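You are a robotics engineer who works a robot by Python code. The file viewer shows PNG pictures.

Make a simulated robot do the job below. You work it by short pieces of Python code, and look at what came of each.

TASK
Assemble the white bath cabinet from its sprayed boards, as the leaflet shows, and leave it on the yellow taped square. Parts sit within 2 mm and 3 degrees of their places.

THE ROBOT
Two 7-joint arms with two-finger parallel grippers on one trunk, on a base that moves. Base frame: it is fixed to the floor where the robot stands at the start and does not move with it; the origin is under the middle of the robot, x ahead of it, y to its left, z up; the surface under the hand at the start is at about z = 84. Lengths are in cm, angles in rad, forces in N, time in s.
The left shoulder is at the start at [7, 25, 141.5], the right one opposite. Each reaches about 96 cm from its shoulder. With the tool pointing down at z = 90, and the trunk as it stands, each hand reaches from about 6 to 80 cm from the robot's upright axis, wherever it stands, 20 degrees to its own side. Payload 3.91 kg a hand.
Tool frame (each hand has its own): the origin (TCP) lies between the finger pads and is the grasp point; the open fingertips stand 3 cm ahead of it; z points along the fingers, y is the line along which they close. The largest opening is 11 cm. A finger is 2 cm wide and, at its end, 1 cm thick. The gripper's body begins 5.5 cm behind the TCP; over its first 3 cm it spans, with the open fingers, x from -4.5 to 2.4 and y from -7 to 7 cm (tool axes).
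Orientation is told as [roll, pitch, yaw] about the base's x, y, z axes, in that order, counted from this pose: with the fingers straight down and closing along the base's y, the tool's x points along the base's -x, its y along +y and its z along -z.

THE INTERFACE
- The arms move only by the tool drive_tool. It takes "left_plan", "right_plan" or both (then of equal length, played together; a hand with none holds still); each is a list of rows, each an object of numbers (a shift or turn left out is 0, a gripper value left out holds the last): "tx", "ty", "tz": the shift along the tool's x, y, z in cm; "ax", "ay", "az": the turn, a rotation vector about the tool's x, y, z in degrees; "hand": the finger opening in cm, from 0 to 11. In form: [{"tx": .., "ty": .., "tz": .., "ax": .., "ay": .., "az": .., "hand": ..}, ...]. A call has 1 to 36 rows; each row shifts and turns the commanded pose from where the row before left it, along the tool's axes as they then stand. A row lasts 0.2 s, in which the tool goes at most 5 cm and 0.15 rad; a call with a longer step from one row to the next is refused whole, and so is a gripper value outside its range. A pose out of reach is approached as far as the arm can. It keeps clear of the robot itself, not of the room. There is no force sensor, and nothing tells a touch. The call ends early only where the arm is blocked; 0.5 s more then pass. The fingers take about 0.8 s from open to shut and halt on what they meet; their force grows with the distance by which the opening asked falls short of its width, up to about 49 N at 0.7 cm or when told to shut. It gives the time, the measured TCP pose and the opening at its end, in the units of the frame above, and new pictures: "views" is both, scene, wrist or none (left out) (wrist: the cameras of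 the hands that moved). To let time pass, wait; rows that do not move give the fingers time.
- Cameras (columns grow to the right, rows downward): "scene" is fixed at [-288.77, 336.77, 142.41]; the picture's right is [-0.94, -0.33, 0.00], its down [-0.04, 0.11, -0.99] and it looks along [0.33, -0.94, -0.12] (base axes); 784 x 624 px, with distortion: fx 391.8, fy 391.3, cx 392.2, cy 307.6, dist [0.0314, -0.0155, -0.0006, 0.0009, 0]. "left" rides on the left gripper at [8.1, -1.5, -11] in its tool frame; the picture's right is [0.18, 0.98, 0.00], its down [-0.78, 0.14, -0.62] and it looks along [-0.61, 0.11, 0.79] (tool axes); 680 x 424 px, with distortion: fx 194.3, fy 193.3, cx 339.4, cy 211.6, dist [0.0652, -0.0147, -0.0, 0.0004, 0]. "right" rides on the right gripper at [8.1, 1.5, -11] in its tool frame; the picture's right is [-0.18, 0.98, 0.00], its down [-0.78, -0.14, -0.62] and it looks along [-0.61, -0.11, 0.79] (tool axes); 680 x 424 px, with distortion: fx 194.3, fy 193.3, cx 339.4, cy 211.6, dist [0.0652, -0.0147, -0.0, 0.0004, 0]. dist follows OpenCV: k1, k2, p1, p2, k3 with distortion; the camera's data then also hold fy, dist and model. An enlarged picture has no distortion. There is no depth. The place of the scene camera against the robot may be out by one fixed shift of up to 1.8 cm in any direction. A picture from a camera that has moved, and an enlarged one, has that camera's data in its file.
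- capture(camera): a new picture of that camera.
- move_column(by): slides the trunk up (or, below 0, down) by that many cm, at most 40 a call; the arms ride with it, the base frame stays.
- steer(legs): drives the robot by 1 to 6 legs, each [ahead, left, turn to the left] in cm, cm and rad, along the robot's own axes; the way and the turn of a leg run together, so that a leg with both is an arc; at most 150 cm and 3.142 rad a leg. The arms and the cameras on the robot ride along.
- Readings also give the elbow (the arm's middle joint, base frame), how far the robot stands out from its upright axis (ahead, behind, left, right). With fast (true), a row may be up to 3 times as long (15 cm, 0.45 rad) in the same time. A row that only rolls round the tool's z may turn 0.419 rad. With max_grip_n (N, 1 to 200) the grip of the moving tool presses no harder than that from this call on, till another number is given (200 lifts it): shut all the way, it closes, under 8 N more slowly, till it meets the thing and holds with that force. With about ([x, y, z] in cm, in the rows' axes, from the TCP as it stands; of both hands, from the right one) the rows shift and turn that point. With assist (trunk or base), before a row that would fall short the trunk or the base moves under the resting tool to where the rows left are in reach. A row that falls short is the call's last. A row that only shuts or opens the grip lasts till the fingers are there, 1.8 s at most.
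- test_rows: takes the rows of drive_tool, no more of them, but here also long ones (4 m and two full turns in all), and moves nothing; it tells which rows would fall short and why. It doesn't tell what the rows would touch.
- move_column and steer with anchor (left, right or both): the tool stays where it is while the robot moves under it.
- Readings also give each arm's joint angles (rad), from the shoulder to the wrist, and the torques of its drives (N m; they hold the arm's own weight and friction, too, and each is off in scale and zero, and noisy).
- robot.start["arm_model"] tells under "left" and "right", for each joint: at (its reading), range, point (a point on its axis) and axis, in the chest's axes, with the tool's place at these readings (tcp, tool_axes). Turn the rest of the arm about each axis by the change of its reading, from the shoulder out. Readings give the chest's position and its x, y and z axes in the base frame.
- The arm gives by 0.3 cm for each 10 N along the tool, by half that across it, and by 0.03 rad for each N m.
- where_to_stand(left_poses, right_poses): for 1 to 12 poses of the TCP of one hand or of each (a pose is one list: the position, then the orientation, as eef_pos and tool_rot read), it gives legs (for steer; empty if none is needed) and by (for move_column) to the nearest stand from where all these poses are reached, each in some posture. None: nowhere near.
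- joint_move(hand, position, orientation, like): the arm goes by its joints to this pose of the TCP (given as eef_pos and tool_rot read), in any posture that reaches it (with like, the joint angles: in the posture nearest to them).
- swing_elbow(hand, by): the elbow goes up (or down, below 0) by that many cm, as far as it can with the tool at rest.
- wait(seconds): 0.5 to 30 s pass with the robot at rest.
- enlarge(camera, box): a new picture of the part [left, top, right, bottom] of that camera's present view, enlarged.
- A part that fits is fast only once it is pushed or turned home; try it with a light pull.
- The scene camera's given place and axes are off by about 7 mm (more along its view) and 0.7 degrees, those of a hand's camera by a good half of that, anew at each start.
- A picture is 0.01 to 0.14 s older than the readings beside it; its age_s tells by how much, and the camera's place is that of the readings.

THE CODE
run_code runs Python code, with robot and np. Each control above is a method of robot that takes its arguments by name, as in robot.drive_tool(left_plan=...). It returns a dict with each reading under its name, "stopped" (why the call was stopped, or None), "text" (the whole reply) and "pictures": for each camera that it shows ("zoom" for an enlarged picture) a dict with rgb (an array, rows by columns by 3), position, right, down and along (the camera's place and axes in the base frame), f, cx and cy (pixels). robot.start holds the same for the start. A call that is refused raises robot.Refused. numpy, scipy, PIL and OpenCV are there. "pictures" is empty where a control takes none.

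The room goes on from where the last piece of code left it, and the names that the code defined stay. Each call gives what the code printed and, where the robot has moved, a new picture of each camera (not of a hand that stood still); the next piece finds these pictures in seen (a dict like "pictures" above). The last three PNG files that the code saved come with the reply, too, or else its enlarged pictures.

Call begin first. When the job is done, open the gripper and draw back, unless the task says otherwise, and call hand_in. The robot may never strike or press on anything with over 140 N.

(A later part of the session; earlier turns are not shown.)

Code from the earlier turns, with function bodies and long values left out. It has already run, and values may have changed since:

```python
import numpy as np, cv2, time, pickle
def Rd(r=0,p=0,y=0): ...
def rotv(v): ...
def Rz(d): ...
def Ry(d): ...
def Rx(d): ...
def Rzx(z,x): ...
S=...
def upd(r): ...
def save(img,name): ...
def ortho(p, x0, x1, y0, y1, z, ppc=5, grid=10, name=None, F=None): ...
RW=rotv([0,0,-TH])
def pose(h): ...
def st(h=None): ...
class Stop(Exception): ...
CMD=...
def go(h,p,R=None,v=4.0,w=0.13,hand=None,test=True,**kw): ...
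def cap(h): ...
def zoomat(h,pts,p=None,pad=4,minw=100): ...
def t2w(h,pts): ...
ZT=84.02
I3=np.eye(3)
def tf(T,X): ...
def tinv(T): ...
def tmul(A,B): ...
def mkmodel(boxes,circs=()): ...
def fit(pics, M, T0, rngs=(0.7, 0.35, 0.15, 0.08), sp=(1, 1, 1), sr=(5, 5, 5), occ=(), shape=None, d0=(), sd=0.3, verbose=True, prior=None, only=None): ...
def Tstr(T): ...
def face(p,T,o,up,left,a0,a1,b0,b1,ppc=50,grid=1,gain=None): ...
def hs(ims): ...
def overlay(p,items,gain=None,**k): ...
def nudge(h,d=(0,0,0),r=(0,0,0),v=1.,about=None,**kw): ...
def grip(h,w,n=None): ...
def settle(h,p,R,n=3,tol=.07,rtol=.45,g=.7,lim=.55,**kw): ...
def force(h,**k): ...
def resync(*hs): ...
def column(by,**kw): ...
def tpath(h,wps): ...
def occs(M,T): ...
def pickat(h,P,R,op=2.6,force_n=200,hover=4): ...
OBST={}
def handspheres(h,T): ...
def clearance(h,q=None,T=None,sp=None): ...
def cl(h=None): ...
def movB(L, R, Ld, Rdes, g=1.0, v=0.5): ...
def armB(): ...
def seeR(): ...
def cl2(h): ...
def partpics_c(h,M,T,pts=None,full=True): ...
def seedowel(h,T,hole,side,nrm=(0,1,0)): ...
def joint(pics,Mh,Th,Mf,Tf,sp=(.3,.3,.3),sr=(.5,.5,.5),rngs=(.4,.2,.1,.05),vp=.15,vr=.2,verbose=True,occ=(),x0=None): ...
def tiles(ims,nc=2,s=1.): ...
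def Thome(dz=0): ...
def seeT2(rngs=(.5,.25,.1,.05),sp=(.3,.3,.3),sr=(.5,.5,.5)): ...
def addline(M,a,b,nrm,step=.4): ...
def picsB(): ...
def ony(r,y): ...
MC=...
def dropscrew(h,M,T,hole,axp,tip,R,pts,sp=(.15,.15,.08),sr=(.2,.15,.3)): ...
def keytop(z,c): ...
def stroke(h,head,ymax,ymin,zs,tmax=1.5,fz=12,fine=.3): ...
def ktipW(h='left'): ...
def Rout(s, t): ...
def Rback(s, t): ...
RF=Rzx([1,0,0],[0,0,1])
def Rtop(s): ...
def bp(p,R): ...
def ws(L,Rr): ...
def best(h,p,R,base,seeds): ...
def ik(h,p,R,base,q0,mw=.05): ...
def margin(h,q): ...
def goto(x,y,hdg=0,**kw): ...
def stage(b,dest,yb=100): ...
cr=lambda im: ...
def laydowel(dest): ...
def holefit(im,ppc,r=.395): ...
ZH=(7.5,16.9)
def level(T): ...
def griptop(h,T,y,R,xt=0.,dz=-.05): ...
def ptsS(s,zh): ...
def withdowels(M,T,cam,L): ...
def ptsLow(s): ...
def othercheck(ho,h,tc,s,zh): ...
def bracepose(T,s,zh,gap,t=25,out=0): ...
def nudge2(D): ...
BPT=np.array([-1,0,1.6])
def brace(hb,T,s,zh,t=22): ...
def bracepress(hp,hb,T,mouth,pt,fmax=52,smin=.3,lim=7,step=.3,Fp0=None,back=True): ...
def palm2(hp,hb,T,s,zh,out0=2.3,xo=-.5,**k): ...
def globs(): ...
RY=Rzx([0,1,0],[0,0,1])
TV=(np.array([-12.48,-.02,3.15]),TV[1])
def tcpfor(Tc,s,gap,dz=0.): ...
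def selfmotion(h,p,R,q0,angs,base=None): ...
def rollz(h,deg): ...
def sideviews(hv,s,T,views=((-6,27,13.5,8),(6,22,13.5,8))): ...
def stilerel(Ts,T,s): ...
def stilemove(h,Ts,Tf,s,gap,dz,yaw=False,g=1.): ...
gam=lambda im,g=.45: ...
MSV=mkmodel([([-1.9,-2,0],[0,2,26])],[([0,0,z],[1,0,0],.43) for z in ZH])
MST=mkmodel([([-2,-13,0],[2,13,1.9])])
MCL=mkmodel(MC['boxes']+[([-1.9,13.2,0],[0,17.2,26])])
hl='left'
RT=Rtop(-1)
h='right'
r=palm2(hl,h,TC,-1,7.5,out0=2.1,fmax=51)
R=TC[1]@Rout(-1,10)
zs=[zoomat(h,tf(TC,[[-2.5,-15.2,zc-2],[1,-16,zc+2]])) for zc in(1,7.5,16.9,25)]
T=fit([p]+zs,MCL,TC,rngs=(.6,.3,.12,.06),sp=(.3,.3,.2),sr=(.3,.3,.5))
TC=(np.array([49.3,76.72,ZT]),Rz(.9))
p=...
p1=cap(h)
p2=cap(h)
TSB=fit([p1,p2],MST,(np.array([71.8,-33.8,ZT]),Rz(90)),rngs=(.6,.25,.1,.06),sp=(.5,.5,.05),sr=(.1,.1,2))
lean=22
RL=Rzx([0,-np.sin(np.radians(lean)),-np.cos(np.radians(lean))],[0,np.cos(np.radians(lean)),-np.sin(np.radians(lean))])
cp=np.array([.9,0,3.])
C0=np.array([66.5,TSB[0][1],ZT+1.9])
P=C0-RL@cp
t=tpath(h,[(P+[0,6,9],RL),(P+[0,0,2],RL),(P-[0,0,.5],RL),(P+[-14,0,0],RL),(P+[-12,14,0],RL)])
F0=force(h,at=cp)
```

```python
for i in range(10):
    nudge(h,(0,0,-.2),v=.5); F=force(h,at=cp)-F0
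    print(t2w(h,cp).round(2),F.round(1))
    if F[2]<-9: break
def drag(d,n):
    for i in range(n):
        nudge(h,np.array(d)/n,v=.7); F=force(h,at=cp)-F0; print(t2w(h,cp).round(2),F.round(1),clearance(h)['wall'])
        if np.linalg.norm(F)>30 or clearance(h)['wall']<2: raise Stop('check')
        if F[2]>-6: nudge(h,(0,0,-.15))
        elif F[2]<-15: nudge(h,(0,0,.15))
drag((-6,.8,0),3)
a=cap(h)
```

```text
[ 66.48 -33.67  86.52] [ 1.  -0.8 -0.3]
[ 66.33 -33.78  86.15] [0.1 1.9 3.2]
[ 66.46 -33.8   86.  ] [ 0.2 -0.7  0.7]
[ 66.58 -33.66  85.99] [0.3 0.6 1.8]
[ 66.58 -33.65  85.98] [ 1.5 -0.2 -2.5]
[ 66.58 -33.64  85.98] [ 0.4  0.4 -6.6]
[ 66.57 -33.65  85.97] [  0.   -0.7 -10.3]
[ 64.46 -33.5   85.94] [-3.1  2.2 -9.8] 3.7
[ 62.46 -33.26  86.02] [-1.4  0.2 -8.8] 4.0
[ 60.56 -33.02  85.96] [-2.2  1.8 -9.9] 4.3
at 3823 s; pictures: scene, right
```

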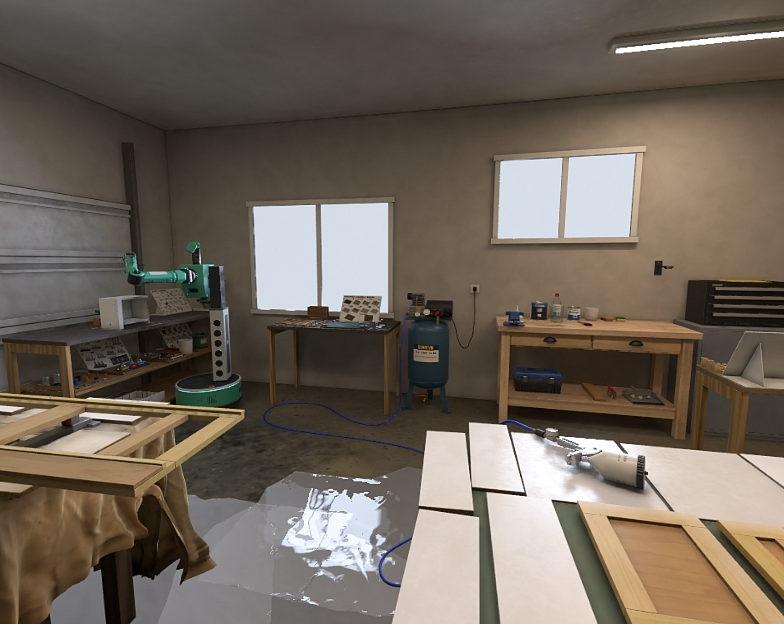

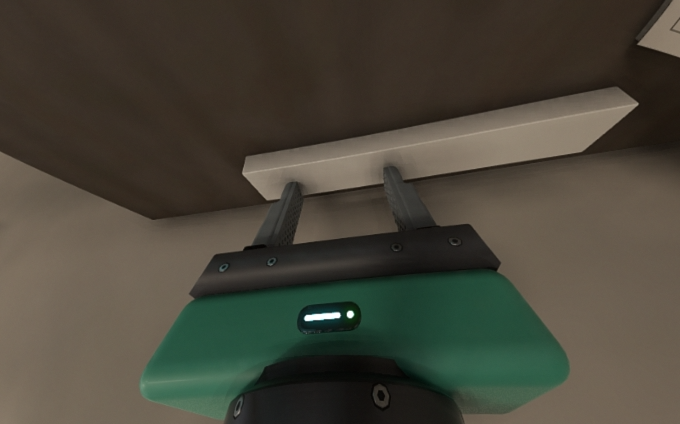

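```python
drag((-7,1.5,0),3); drag((0,14,0),6)
nudge(h,(0,0,3),v=1.5); go(h,np.array([59,-14,104.]),Rd(0,0,-60),hand=6); cl(h); p1=cap(h)
go(h,np.array([54,-17,104.]),Rd(0,0,0)); cl(h); p2=cap(h)
TSB=fit([p1,p2],MST,(np.array([58.85,-17.6,ZT]),Rz(90)),rngs=(1.5,.6,.25,.1,.06),sp=(1,1,.05),sr=(.1,.1,5)); print(Tstr(TSB))
save(hs([overlay(p1,[(MST,TSB)]),overlay(p2,[(MST,TSB)])]),'a.png')
```

```text
[ 58.19 -32.4   85.99] [-1.3  0.5 -8.5] 4.7
[ 55.89 -31.97  85.99] [-3.7  1.7 -8.9] 5.4
[ 53.53 -31.55  85.97] [ -2.9   0.2 -10.3] 5.9
[ 53.43 -29.34  85.92] [  2.    1.6 -12.6] 8.1
[ 53.38 -26.97  85.93] [  0.1   2.7 -10.1] 10.4
[ 53.31 -24.55  85.98] [  1.1   1.8 -10. ] 12.8
[ 53.28 -22.3   85.81] [  0.7   2.8 -12.9] 15.1
[ 53.26 -20.    85.91] [  0.4   4.7 -13.3] 16.2
[ 53.52 -17.53  85.87] [  0.8   3.5 -14.2] 16.3
 clear right {'bench': 25.6, 'wall': 15.4, 'tools': 67.7, 'cab': 46.6} arms 37.0
 clear right {'bench': 25.5, 'wall': 14.4, 'tools': 70.7, 'cab': 46.7} arms 37.0
fit shift [ 0.11 -0.16 -0.03] rot [-0.04  0.01 -1.13] sd [0.05  0.036 0.039] [0.1  0.1  0.07] n 393 med 0.017 inl 0.98 
[ 58.96 -17.76  83.99] [ 0.01  0.04 88.87]
at 3838 s; pictures: scene, right, a.png
```

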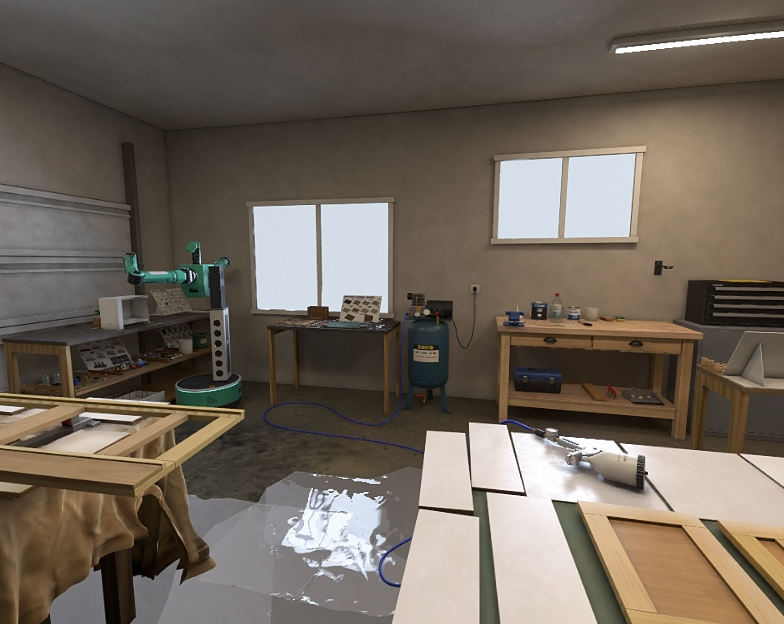

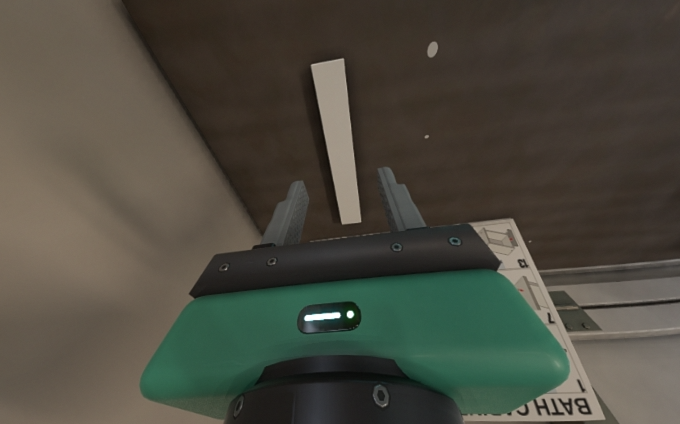

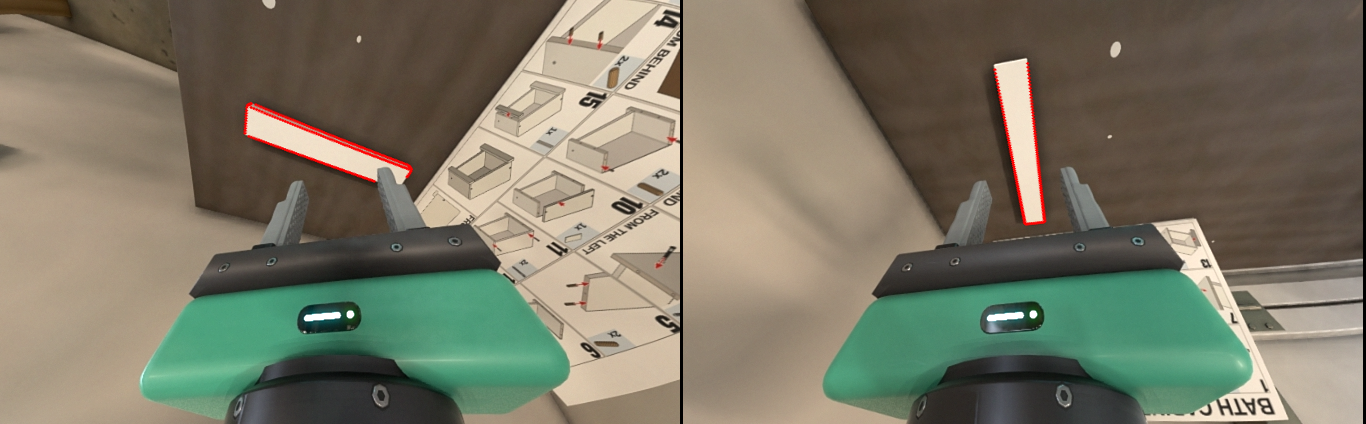

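```python
R=Rd(0,0,-1.1); P=np.array([TSB[0][0],TSB[0][1],ZT+3.2])
o=pickat(h,P,R,op=6); print(force(h))
go(h,np.array([56,-10,98.])); go(h,np.array([54,10,110.]),Rd(0,0,0)); cl(h)
column(6); goto(-2,50,0); cl(); st()
go(h,np.array([48,14,112.]),Rd(0,0,-90)); cl(h)
go(h,np.array([47,22,116.]),Rx(45)@Rd(0,0,-90)); go(h,np.array([47,32,120.]),RY); cl(h); st(h)
wp=[(np.array([44,80,130.]),Rd(0,0,-90)),(np.array([42,78,130.]),Rout(1,80)),(np.array([42,74,130.]),Rout(1,30)),(np.array([43.5,46,121.]),Rout(1,10))]
t=tpath(hl,wp); print(t)
if t.startswith('every'):
    for p,RR in wp: go(hl,p,RR,hand=0); cl(hl)
    TVb=(np.array([-13.,0,3.2]),TV[1]); Tw=tmul(pose('right'),TVb); MSV0=mkmodel(MSV['boxes'])
    p=cap('left'); zs=[zoomat('left',tf(Tw,[[0,-2.3,zc-3],[0,2.3,zc+3]])) for zc in(2,8.3,17.7,24)]
    for q in [p]+zs: q['other']=(pose('right'),S['right_opening'])
    T=fit([p]+zs,MSV0,Tw,rngs=(.8,.4,.2,.1,.06),sp=(.3,.3,.3),sr=(.7,.7,.3)); print(tmul(tinv(pose('right')),T))
    save(hs([face(z,T,[0,0,zc],[0,0,1],[0,-1,0],-2.5,2.5,-2.5,2.5,ppc=65,grid=.5) for z,zc in zip(zs,(0,8,18,26))]),'a.png')
```

```text
picked 3.92 [-0.4 -0.2  0. ] [-0.22  0.04  0.06]
[ 1.7 -1.   1.1]
 clear right {'bench': 31.8, 'wall': 15.4, 'tools': 49.9, 'cab': 44.9} arms 37.0
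chest z 134.68 None
base [-1.938 50.018  0.36 ] None
base [-2.041 50.249 -0.002] None
 clear left {'bench': 44.9, 'wall': 47.0, 'tools': 46.9, 'cab': 25.3} arms 37.0
 clear right {'bench': 37.9, 'wall': 18.4, 'tools': 69.3, 'cab': 55.4} arms 37.0
left pos [ 47.29  77.47 131.8 ] rpy [-0.  -0.1 -0.6] open 4.97 q [ 1.53  0.95 -1.05  2.02  1.77 -2.01  1.1 ] elb [ 31. 106. 135.]
right pos [ 33.69   1.89 116.21] rpy [ -0.1   0.1 -20.7] open 3.92 q [ 0.8   1.82 -0.89  2.27  1.65 -1.4   0.87] elb [  0. -14. 141.]
chest [ -1.1  50.2 134.7] head -0.1 t 3854.5 stopped None
 clear right {'bench': 33.5, 'wall': 22.0, 'tools': 50.1, 'cab': 38.6} arms 37.0
 clear right {'bench': 24.8, 'wall': 26.6, 'tools': 44.9, 'cab': 35.2} arms 37.0
right pos [ 47.26  31.91 119.83] rpy [130.4  89.6  40.2] open 3.92 q [ 0.35  0.91 -0.4   1.99  2.41 -1.    1.87] elb [ 16.  -6. 112.]
chest [ -1.   50.3 134.5] head -0.1 t 3861.5 stopped None
every row is in reach
 clear left {'bench': 47.5, 'wall': 48.4, 'tools': 46.1, 'cab': 25.7} arms 37.0
 clear left {'bench': 46.0, 'wall': 46.9, 'tools': 48.0, 'cab': 25.4} arms 37.0
 clear left {'bench': 43.4, 'wall': 46.9, 'tools': 44.1, 'cab': 18.6} arms 37.0
 clear left {'bench': 30.7, 'wall': 45.2, 'tools': 33.9, 'cab': 8.5} arms 25.0
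fit shift [-0.08 -0.03 -0.42] rot [-0.19 -0.22  0.23] sd [0.002 0.011 0.017] [0.11 0.02 0.09] n 554 med 0.005 inl 0.94 
(array([-13.418,  -0.041,   3.126]), array([[-0.003, -0.004,  1.   ],
       [-0.004, -1.   , -0.004],
       [ 1.   , -0.004,  0.003]]))
at 3872 s; pictures: scene, right, left, a.png
```

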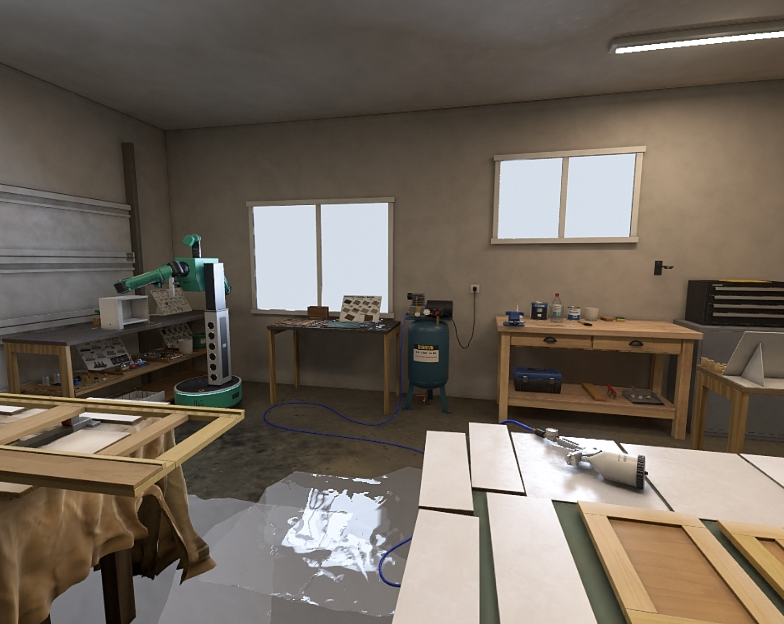

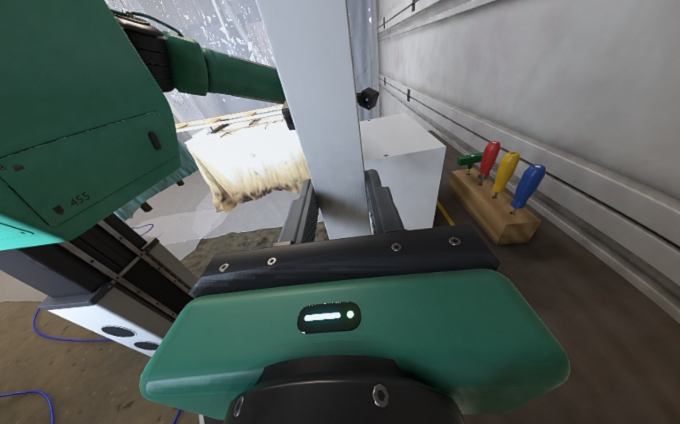

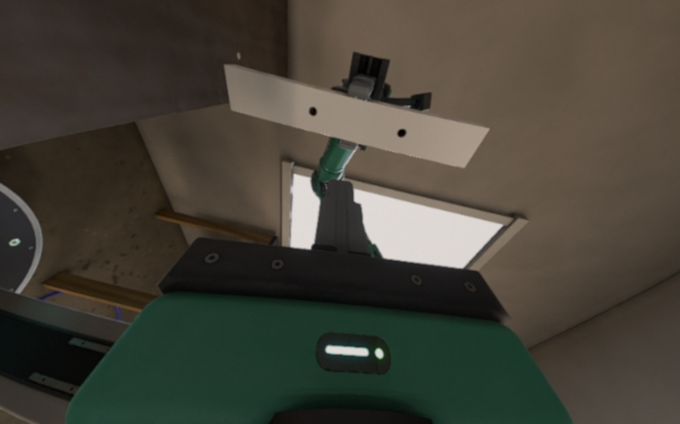

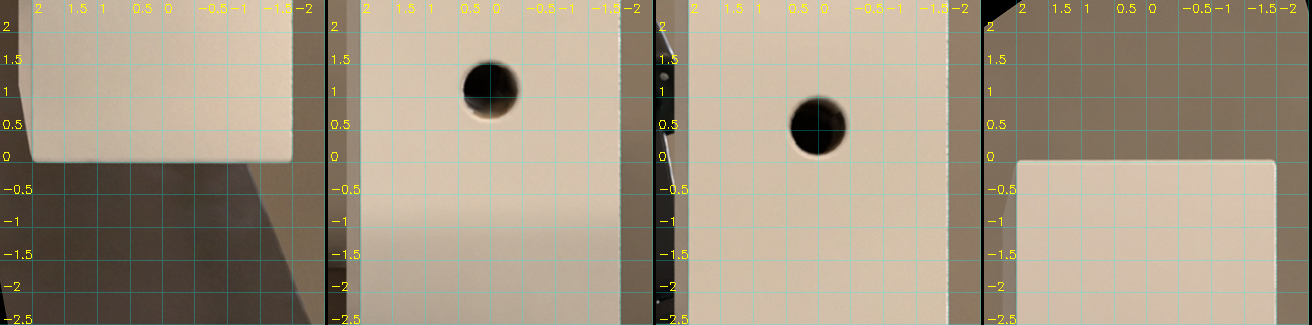

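```python
for p,RR in [(np.array([42,74,130.]),Rout(1,30)),(np.array([42,84,130.]),Rout(1,80)),(np.array([44,90,130.]),Rd(0,0,-90)),(np.array([44,94,130.]),Rd(0,0,-45))]: go(hl,p,RR)
go(h,np.array([47,24,118.]),Rx(45)@Rd(0,0,-90)); go(h,np.array([48,20,118.]),Rd(0,0,-90)); go(h,np.array([48,20,119.]),Rd(0,0,0)); go(h,np.array([49,22,120.]),Rd(0,0,90)); cl(); st(h)
column(9); goto(0,128,0); cl(); print(pose(h)[0].round(1),S['right_opening'])
R=Rd(0,0,90)
go(h,np.array([51,126,118.]),R); cl()
go(h,np.array([51,126,102.]),R); cl(h); st(h)
go(h,np.array([51,126,94.]),R); cl(h)
```

```text
clear left {'bench': 49.1, 'wall': 48.0, 'tools': 50.2, 'cab': 25.5} arms 37.0
 clear right {'bench': 40.0, 'wall': 24.8, 'tools': 47.7, 'cab': 38.4} arms 37.0
right pos [ 49.07  21.81 119.87] rpy [ 0.1 -0.1 89.7] open 3.92 q [ 1.32  1.   -1.13  2.05  1.56 -1.83 -0.55] elb [ 28.  -8. 129.]
chest [ -1.   50.3 134.3] head -0.1 t 3891.3 stopped None
chest z 143.37 None
base [  0.39  126.273  -0.012] None
 clear left {'bench': 59.6, 'wall': 45.2, 'tools': 101.2, 'cab': 70.3} arms 37.0
 clear right {'bench': 48.8, 'wall': 41.3, 'tools': 45.7, 'cab': 24.6} arms 37.0
[ 51.1  97.2 128.9] 3.92
 clear left {'bench': 59.6, 'wall': 45.1, 'tools': 101.4, 'cab': 70.5} arms 31.9
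 clear right {'bench': 39.7, 'wall': 41.7, 'tools': 43.7, 'cab': 15.2} arms 31.9
 clear right {'bench': 23.8, 'wall': 41.5, 'tools': 41.6, 'cab': 7.7} arms 37.0
right pos [ 50.73 126.1  102.05] rpy [ 0.2  0.2 89.9] open 3.92 q [ 1.05  0.32 -1.52  1.69  1.07 -1.51 -0.2 ] elb [ 41.  90. 125.]
chest [  1.4 126.5 143.5] head -0.7 t 3901.4 stopped None
 clear right {'bench': 15.8, 'wall': 41.4, 'tools': 40.7, 'cab': 4.7} arms 37.0
at 3902 s; pictures: scene, right, left
```

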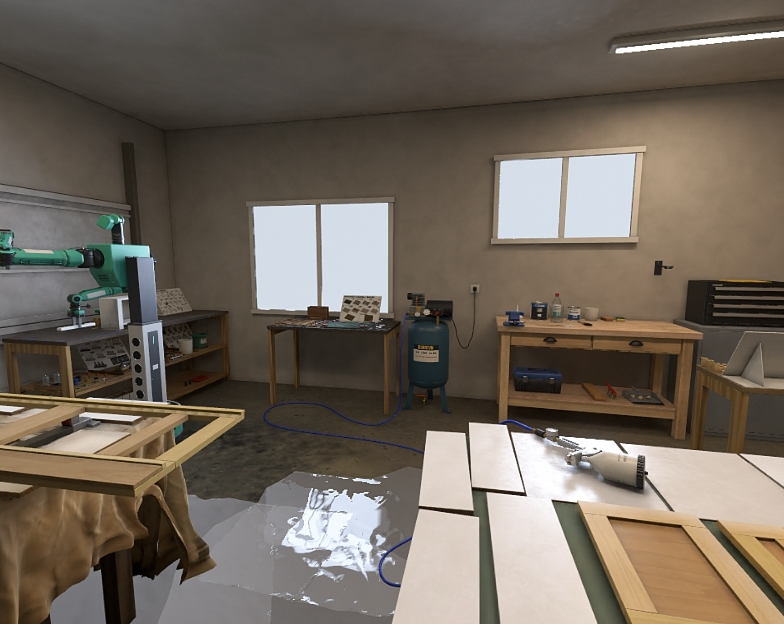

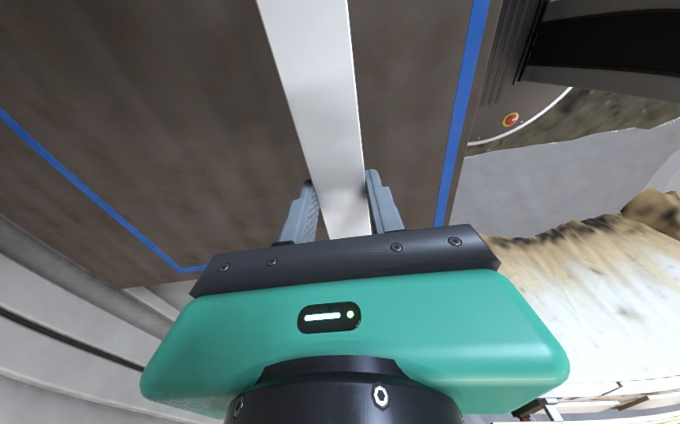

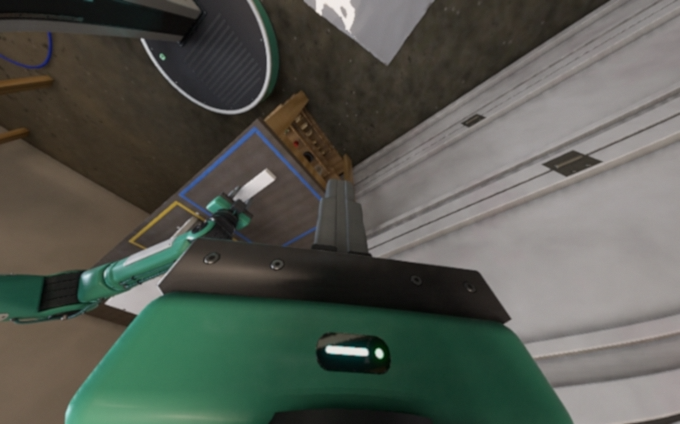

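```python
r=upd(robot.swing_elbow(hand='right',by=10)); resync(); cl(h)
P=np.array([51,124.5,ZT+3.15])
go(h,P+[0,0,4],R); cl(h)
if clearance(h)['cab']<5: raise Stop('close')
settle(h,P+[0,0,.5],R,n=2,v=1.5); F0=force(h)
for i in range(6):
    nudge(h,(0,0,-.2),v=.4); F=force(h)-F0; print(pose(h)[0].round(2),F)
    if F[2]<-4: break
cl(h); grip(h,6); nudge(h,(0,0,14),v=3); p1=cap(h)
TSB=fit([p1],MST,(np.array([51,124.9,ZT]),I3),rngs=(1.2,.6,.25,.1,.06),sp=(1,1,.05),sr=(.1,.1,5)); print(Tstr(TSB))
go(h,np.array([50,120,124.]),Rd(0,0,45)); go(h,np.array([48,98,130.]),Rd(0,0,0),hand=0); cl()
save(overlay(p1,[(MST,TSB)]),'a.png')
```

```text
clear right {'bench': 15.9, 'wall': 41.5, 'tools': 42.5, 'cab': 12.2} arms 37.0
 clear right {'bench': 12.9, 'wall': 41.3, 'tools': 41.1, 'cab': 9.8} arms 37.0
[ 50.89 124.56  87.5 ] [-0.3 -0.1 -0.7]
[ 50.91 124.55  87.29] [ 0.   0.4 -2. ]
[ 51.01 124.45  87.19] [ 2.1  0.8 -5.3]
 clear right {'bench': 9.1, 'wall': 41.3, 'tools': 40.4, 'cab': 8.1} arms 37.0
fit shift [ 0.04 -0.2  -0.01] rot [0.   0.   0.46] sd [0.009 0.066 0.046] [0.1  0.1  0.07] n 153 med 0.007 inl 1.00 
[ 51.04 124.71  84.01] [0.   0.   0.46]
 clear left {'bench': 59.5, 'wall': 45.2, 'tools': 101.2, 'cab': 70.3} arms 37.0
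 clear right {'bench': 51.5, 'wall': 46.3, 'tools': 48.2, 'cab': 25.5} arms 37.0
at 3916 s; pictures: scene, right, a.png
```

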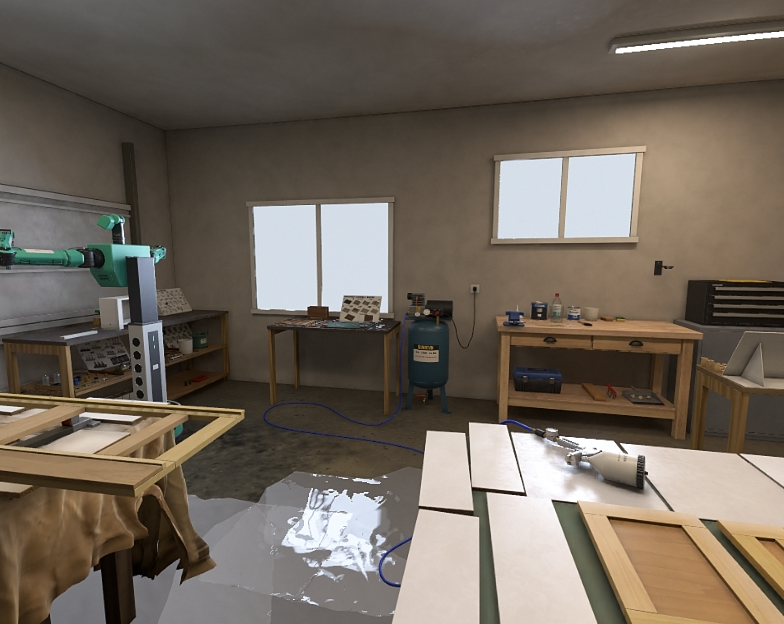

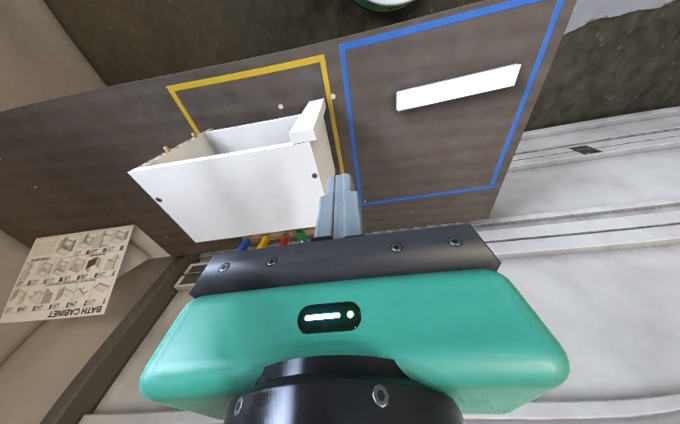

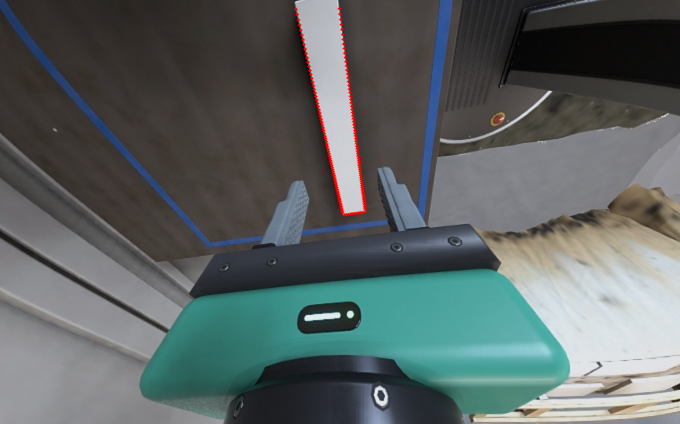

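```python
goto(-3,92,0); column(-9); cl()
go(hl,np.array([55,124,106.]),Rd(0,0,0),hand=6); p1=cap(hl)
go(hl,np.array([51,128,104.]),Rd(0,0,-90)); p2=cap(hl); cl(hl); st(hl)
TSB=fit([p1,p2],MST,TSB,rngs=(.8,.4,.2,.1,.06),sp=(.5,.5,.05),sr=(.1,.1,2)); print(Tstr(TSB))
yw=np.degrees(np.arctan2(TSB[1][1,0],TSB[1][0,0])); R=Rd(0,0,-90+yw); P=tf(TSB,[0,-.5,0]); P[2]=ZT+3.15
o=pickat(hl,P,R,op=6); print(force(hl))
TV=(np.array([-12.5,0,3.15]),TV[1])
go(hl,np.array([50,122,106.])); cl(hl)
save(hs([overlay(p1,[(MST,TSB)]),overlay(p2,[(MST,TSB)])]),'a.png')
```

```text
base [-3.165 91.805 -0.024] None
base [-3.153 91.903 -0.011] None
chest z 134.47 None
 clear left {'bench': 50.0, 'wall': 48.8, 'tools': 72.8, 'cab': 43.4} arms 37.0
 clear right {'bench': 42.7, 'wall': 49.9, 'tools': 41.9, 'cab': 16.9} arms 37.0
 clear left {'bench': 25.7, 'wall': 41.2, 'tools': 50.9, 'cab': 29.2} arms 37.0
left pos [ 51.15 128.03 103.96] rpy [ -0.2   0.2 -90. ] open 6.05 q [ 1.25  1.13 -1.47  1.88  1.38 -1.44 -0.8 ] elb [ 23. 152. 129.]
chest [ -2.1  91.8 134.4] head -0.7 t 3926.9 stopped None
fit shift [-0.11  0.2   0.01] rot [-0.01 -0.03 -0.  ] sd [0.035 0.038 0.036] [0.1  0.1  0.06] n 425 med 0.026 inl 0.83 
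[ 50.93 124.9   84.01] [-0.   -0.03  0.46]
picked 3.92 [ 0.2  0.3 -0.5] [ 0.24 -0.02 -0.24]
[0.5 0.3 1.2]
 clear left {'bench': 27.7, 'wall': 42.2, 'tools': 47.1, 'cab': 23.4} arms 37.0
at 3935 s; pictures: scene, right, left, a.png
```

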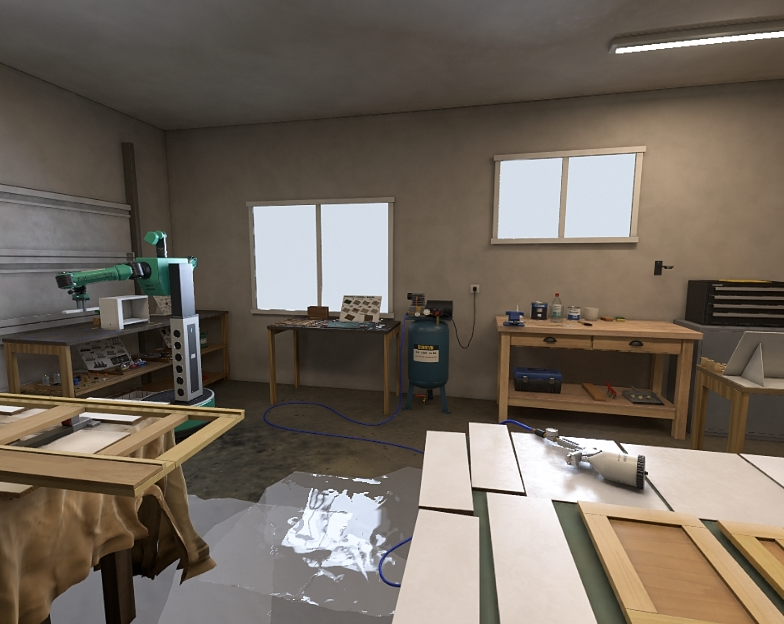

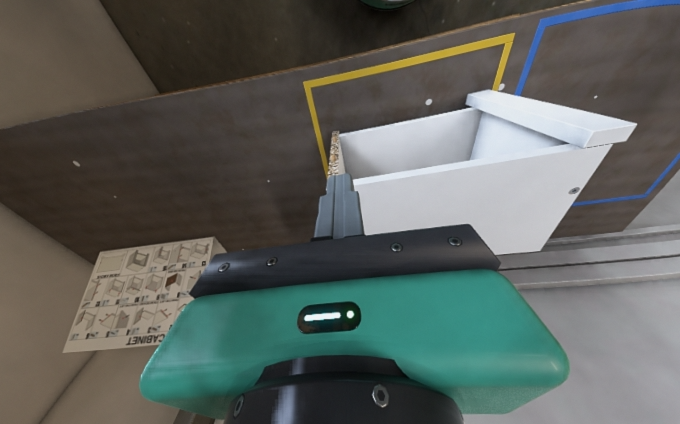

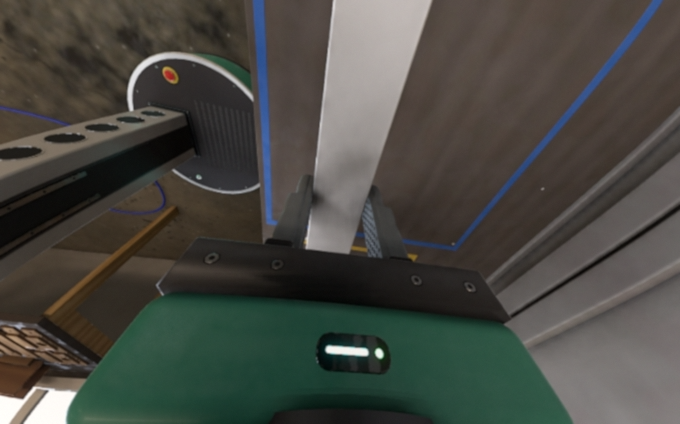

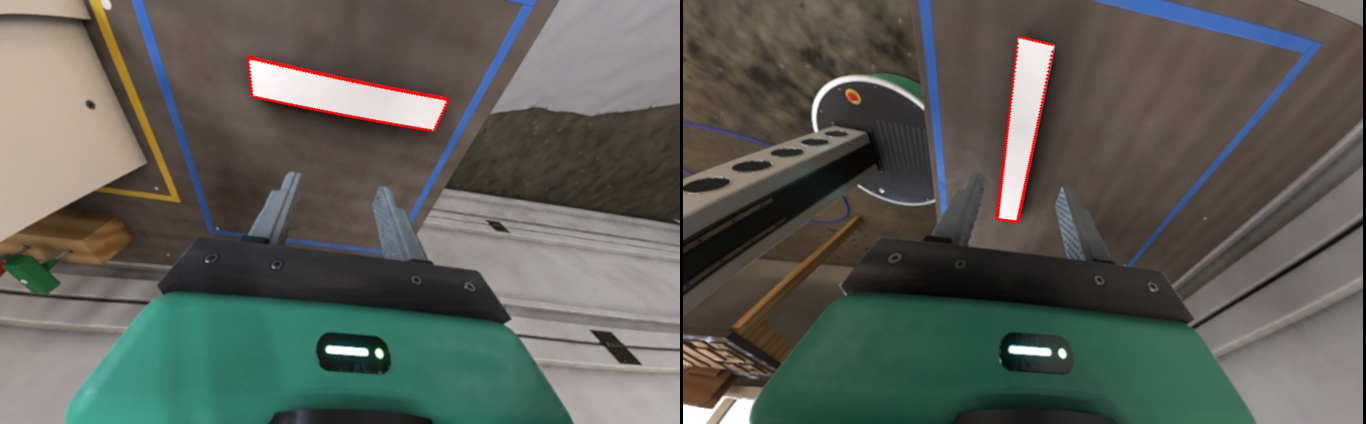

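```python
TV=(np.array([-12.48,0,2.92]),TV[1])
go(hl,np.array([49,122,126.]))
goto(-15,52.6,20); cl(); column(-12); cl(); st()
wp=[(np.array([28,86,112.]),Rd(0,0,-90)),(np.array([29,80,112.]),Ry(-45)@Rd(0,0,-90)),(np.array([31,72,108.]),RT),(np.array([32,66,104.]),RF)]
t=tpath(hl,wp); print(t)
if t.startswith('every'):
    for p,RR in wp:
        go(hl,p,RR); print(np.array(S['left_joint angles']).round(2),(RW@S['left_elbow']).round(0)); cl(hl)
```

```text
base [-15.015  52.823  -0.011] None
base [-14.784  52.754   0.356] None
 clear left {'bench': 48.3, 'wall': 68.4, 'tools': 63.6, 'cab': 28.2} arms 37.0
 clear right {'bench': 42.7, 'wall': 39.4, 'tools': 47.6, 'cab': 21.9} arms 37.0
chest z 122.53 None
 clear left {'bench': 36.6, 'wall': 68.5, 'tools': 58.0, 'cab': 20.3} arms 37.0
 clear right {'bench': 30.7, 'wall': 39.2, 'tools': 43.0, 'cab': 14.6} arms 37.0
left pos [ 23.19  99.44 113.94] rpy [ -0.1   0.2 -68.4] open 3.92 q [ 1.58  1.04 -1.29  1.98  1.69 -1.83 -0.6 ] elb [ -8. 118. 123.]
right pos [ 39.79  43.32 108.92] rpy [-0.1 -0.2 21.1] open 0.0 q [ 1.89  1.06 -1.78  2.14  1.73 -1.55  1.05] elb [ 32.   7. 129.]
chest [-14.1  52.9 122.5] head 20.3 t 3943.3 stopped None
every row is in reach
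[ 1.54  0.73 -1.31  1.99  1.65 -1.8  -0.66] [  4. 113. 123.]
 clear left {'bench': 34.0, 'wall': 64.3, 'tools': 50.6, 'cab': 15.6} arms 31.1
[ 1.46  0.78 -1.34  2.4   0.88 -1.47 -0.33] [  2. 114. 119.]
 clear left {'bench': 32.6, 'wall': 70.1, 'tools': 56.5, 'cab': 22.9} arms 27.3
[ 1.1   0.58 -1.65  2.38 -0.51 -1.45 -0.05] [  5. 108. 107.]
 clear left {'bench': 21.7, 'wall': 73.9, 'tools': 56.1, 'cab': 24.4} arms 21.6
[ 1.48  0.26 -2.09  2.26 -0.38 -1.74 -1.22] [ 17. 100. 117.]
 clear left {'bench': 19.8, 'wall': 72.9, 'tools': 55.0, 'cab': 23.4} arms 17.4
at 3953 s; pictures: scene, right, left
```

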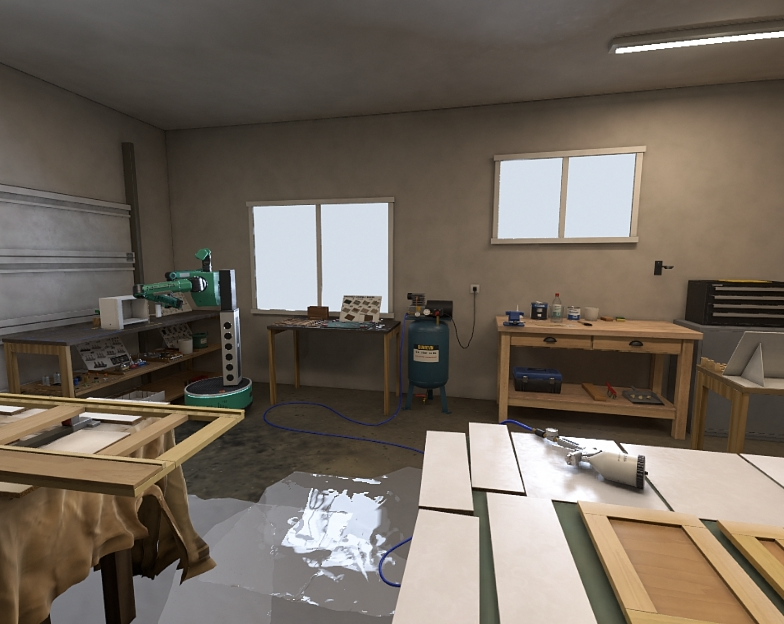

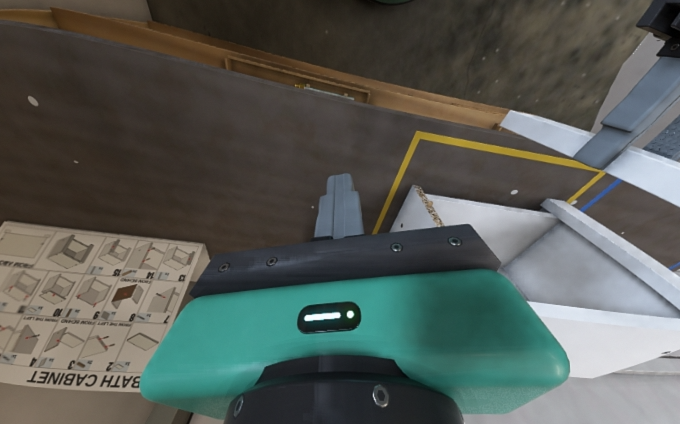

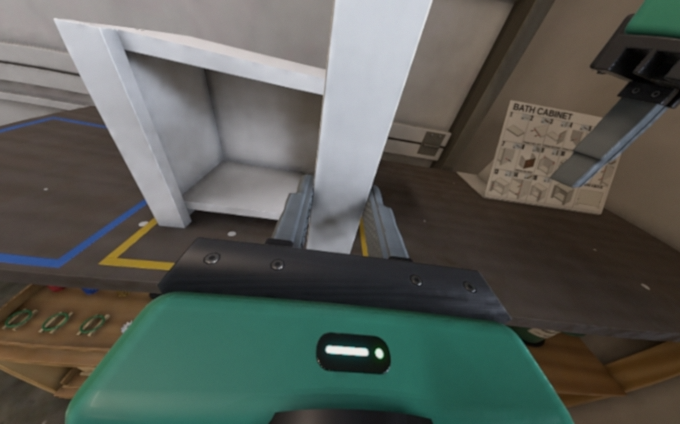

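```python
go(h,np.array([40,36,108.]),Rd(0,0,90))
goto(-9,52.6,20); cl()
P,R=tcpfor(TC,-1,5,2.5); go(hl,P,R); cl(hl)
for p,RR in [(np.array([47,38,106.]),Rout(-1,80)),(np.array([45,44,104.]),Rout(-1,35)),(tf(TC,[-3,-27,13.5]),TC[1]@Rout(-1,8))]: go(h,p,RR)
cl(); st()
Tw=tmul(pose(hl),TV)
pics=[cap(h)]+[zoomat(h,tf(Tw,[[0,-2.3,zc-3],[0,2.3,zc+3]])) for zc in(2,7.5,16.9,24)]+[zoomat(h,tf(TC,[[-1.5,-16,zc-2.5],[2.5,-16,zc+2.5]])) for zc in(1.5,24.5)]
for q in pics: q['other']=(pose(hl),S['left_opening'])
Tf=fit(pics,MC,TC,rngs=(.5,.25,.1,.06),sp=(.2,.2,.1),sr=(.2,.2,.4),occ=occs(MSV,Tw)); print(Tstr(Tf))
Ts=joint(pics,MSV,Tw,MC,Tf,sp=(.3,.3,.3),sr=(.5,.5,.4),rngs=(.4,.2,.1,.05)); D,e=stilerel(Ts,Tf,-1); print(tmul(tinv(pose(hl)),Ts))
save(tiles([joint.pic(j) for j in(1,2,3,4)],2),'a.png')
```

```text
base [-8.99  52.646  0.357] None
 clear left {'bench': 17.0, 'wall': 67.0, 'tools': 49.3, 'cab': 17.6} arms 22.5
 clear right {'bench': 29.8, 'wall': 33.7, 'tools': 36.9, 'cab': 20.7} arms 22.5
 clear left {'bench': 11.2, 'wall': 63.2, 'tools': 45.4, 'cab': 13.9} arms 19.9
 clear left {'bench': 11.1, 'wall': 63.2, 'tools': 45.3, 'cab': 13.8} arms 12.8
 clear right {'bench': 7.4, 'wall': 34.4, 'tools': 29.2, 'cab': 16.1} arms 12.8
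left pos [41.53 61.42 99.04] rpy [ -3.7  89.8 177. ] open 3.92 q [ 1.36  0.12 -2.09  2.02 -0.41 -1.7  -1.19] elb [ 25.  95. 114.]
right pos [46.79 49.63 97.35] rpy [ -82.1    0.  -178.9] open 0.0 q [ 0.17  1.03 -0.48  1.96  2.36 -0.66 -3.01] elb [ 24.   2. 103.]
chest [ -8.1  53.  123. ] head 20.4 t 3965.1 stopped None
fit shift [ 0.04 -0.12 -0.01] rot [-0.05 -0.05 -0.29] sd [0.06  0.029 0.022] [0.18 0.05 0.22] n 177 med 0.020 inl 0.98 
[49.35 76.63 84.  ] [-0.05 -0.05  0.61]
joint shift [ 0.14 -0.03  0.05] rot [ 0.27  0.34 -0.38] sd [0.01 0.02 0.02] [0.18 0.06 0.15] inl [(0.98, 177), (0.92, 601)]
stile vs place (z=0,7.5,16.9,26) [[-5.03, 0.1, 2.59], [-4.96, 0.06, 2.59], [-4.87, 0.0, 2.59], [-4.79, -0.05, 2.59]] rot [ 0.34  0.54 -0.27]
(array([-12.436,  -0.023,   2.982]), array([[-0.006,  0.005,  1.   ],
       [ 0.007, -1.   ,  0.005],
       [ 1.   ,  0.007,  0.006]]))
at 3965 s; pictures: scene, right, left, a.png
```

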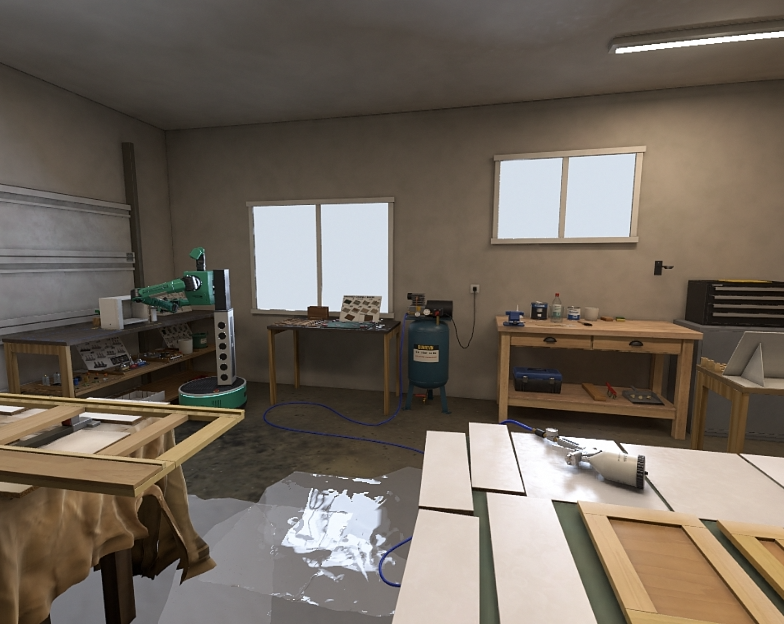

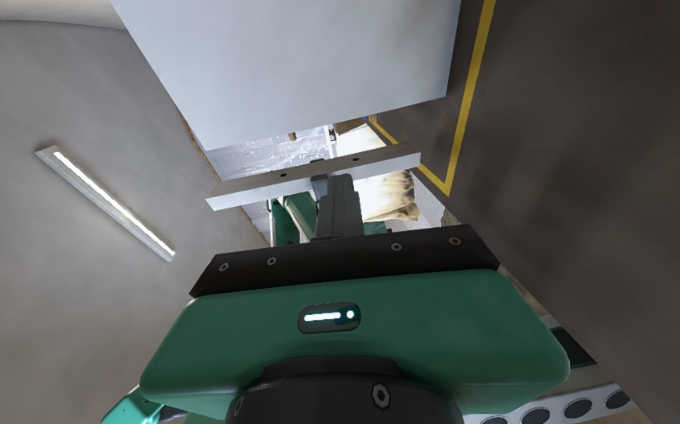

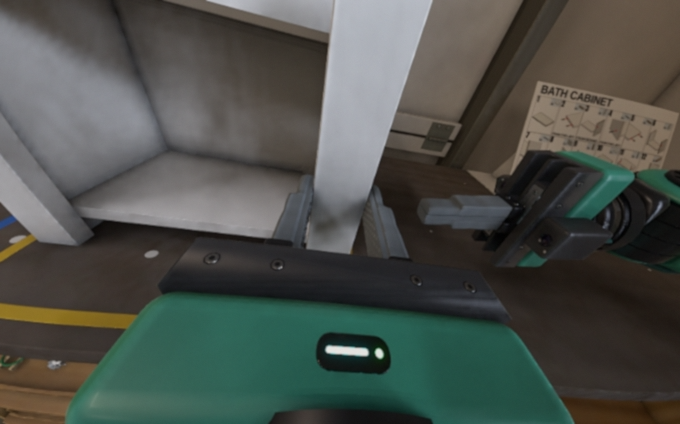

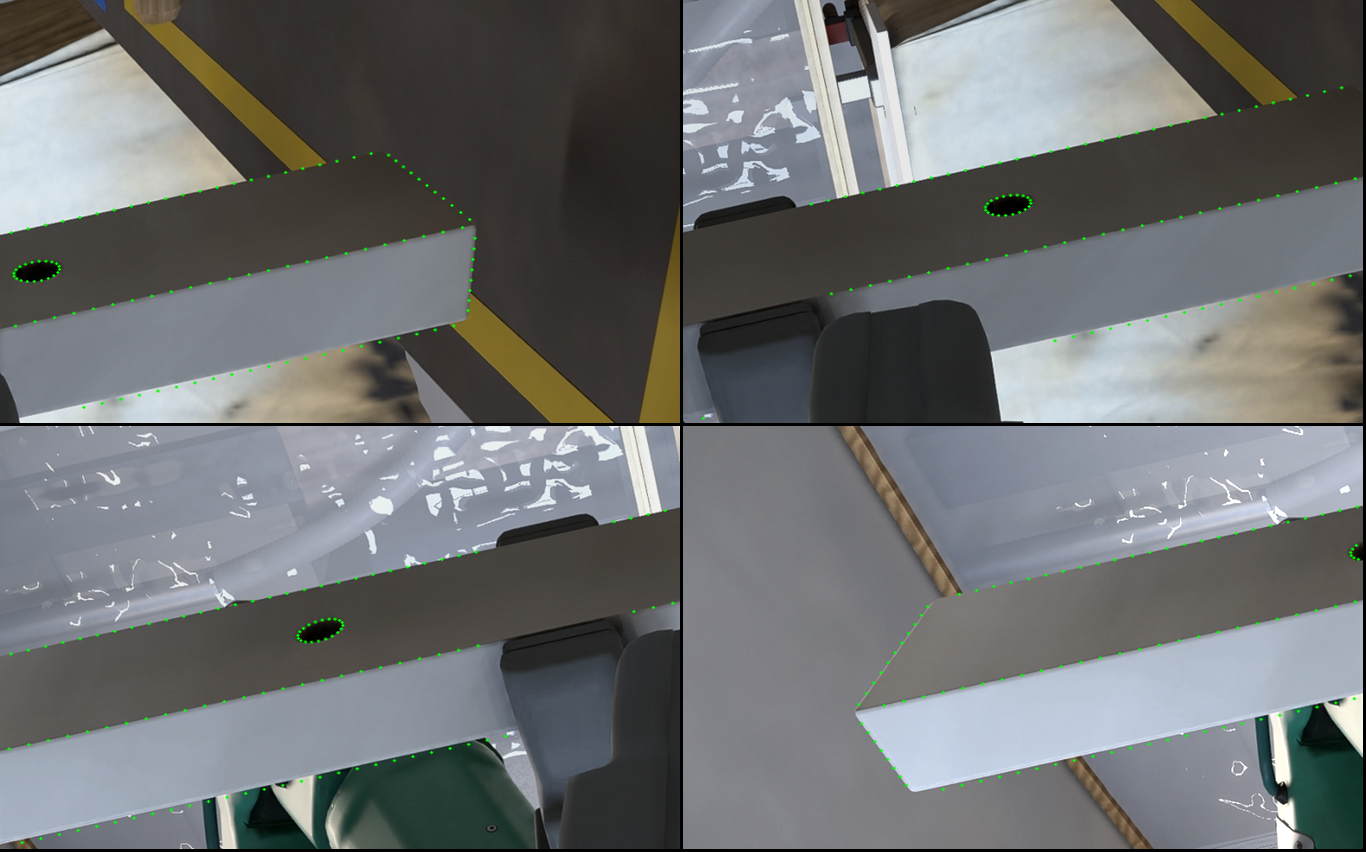

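```python
r=upd(robot.swing_elbow(hand='right',by=14)); resync(); st(h)
TV=(np.array([-12.45,-.01,2.96]),TV[1]@rotv(np.radians([.2,.3,0])))
TC=level(Tf); TC=(TC[0],Rz(.7))
P,R=tcpfor(TC,-1,1.6,1.0); go(hl,P,R,v=1.5); P,R=tcpfor(TC,-1,1.5,.25); settle(hl,P,R,n=2,v=.6); F0s=force(hl); print(F0s)
VW=((-6,27,13.5,10),(3.2,22,12.8,6))
def meas():
    global pics,Tf,Ts,D,e
    pics=sideviews(h,-1,TC,VW)
    Tf=fit(pics,MC,Tf,rngs=(.4,.2,.1,.06),sp=(.2,.2,.1),sr=(.2,.2,.4),occ=occs(MSV,tmul(pose(hl),TV)))
    Ts=joint(pics,MSV,tmul(pose(hl),TV),MC,Tf,sp=(.3,.3,.3),sr=(.5,.5,.4),rngs=(.4,.2,.1,.05)); D,e=stilerel(Ts,Tf,-1)
    save(tiles([joint.pic(j) for j in(1,4,6,9)],2),'a.png'); save(tiles([joint.pic(j) for j in(2,3,7,8)],2),'b.png')
meas(); cl()
```

```text
right pos [46.76 49.64 97.34] rpy [ -82.    -0.1 -178.9] open 0.0 q [ 0.17  1.03 -0.48  1.96  2.36 -0.66 -3.01] elb [ 24.   2. 102.]
chest [ -8.1  53.1 123. ] head 20.4 t 3965.5 stopped None
[-3.   2.   2.2]
fit shift [-0.01  0.04  0.03] rot [ 0.2   0.13 -0.09] sd [0.043 0.035 0.035] [0.1  0.05 0.11] n 451 med 0.006 inl 0.97 
joint shift [-0.03 -0.01 -0.04] rot [ 0.18  0.08 -0.59] sd [0.   0.01 0.01] [0.06 0.03 0.15] inl [(0.98, 445), (0.88, 854)]
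stile vs place (z=0,7.5,16.9,26) [[-1.32, 0.01, 0.2], [-1.36, 0.0, 0.2], [-1.41, -0.01, 0.2], [-1.46, -0.03, 0.2]] rot [ 0.1  -0.31 -0.28]
 clear left {'bench': 8.2, 'wall': 59.8, 'tools': 41.7, 'cab': 10.4} arms 11.4
 clear right {'bench': 5.0, 'wall': 35.7, 'tools': 21.6, 'cab': 11.4} arms 11.4
at 3971 s; pictures: scene, right, left, a.png, b.png
```

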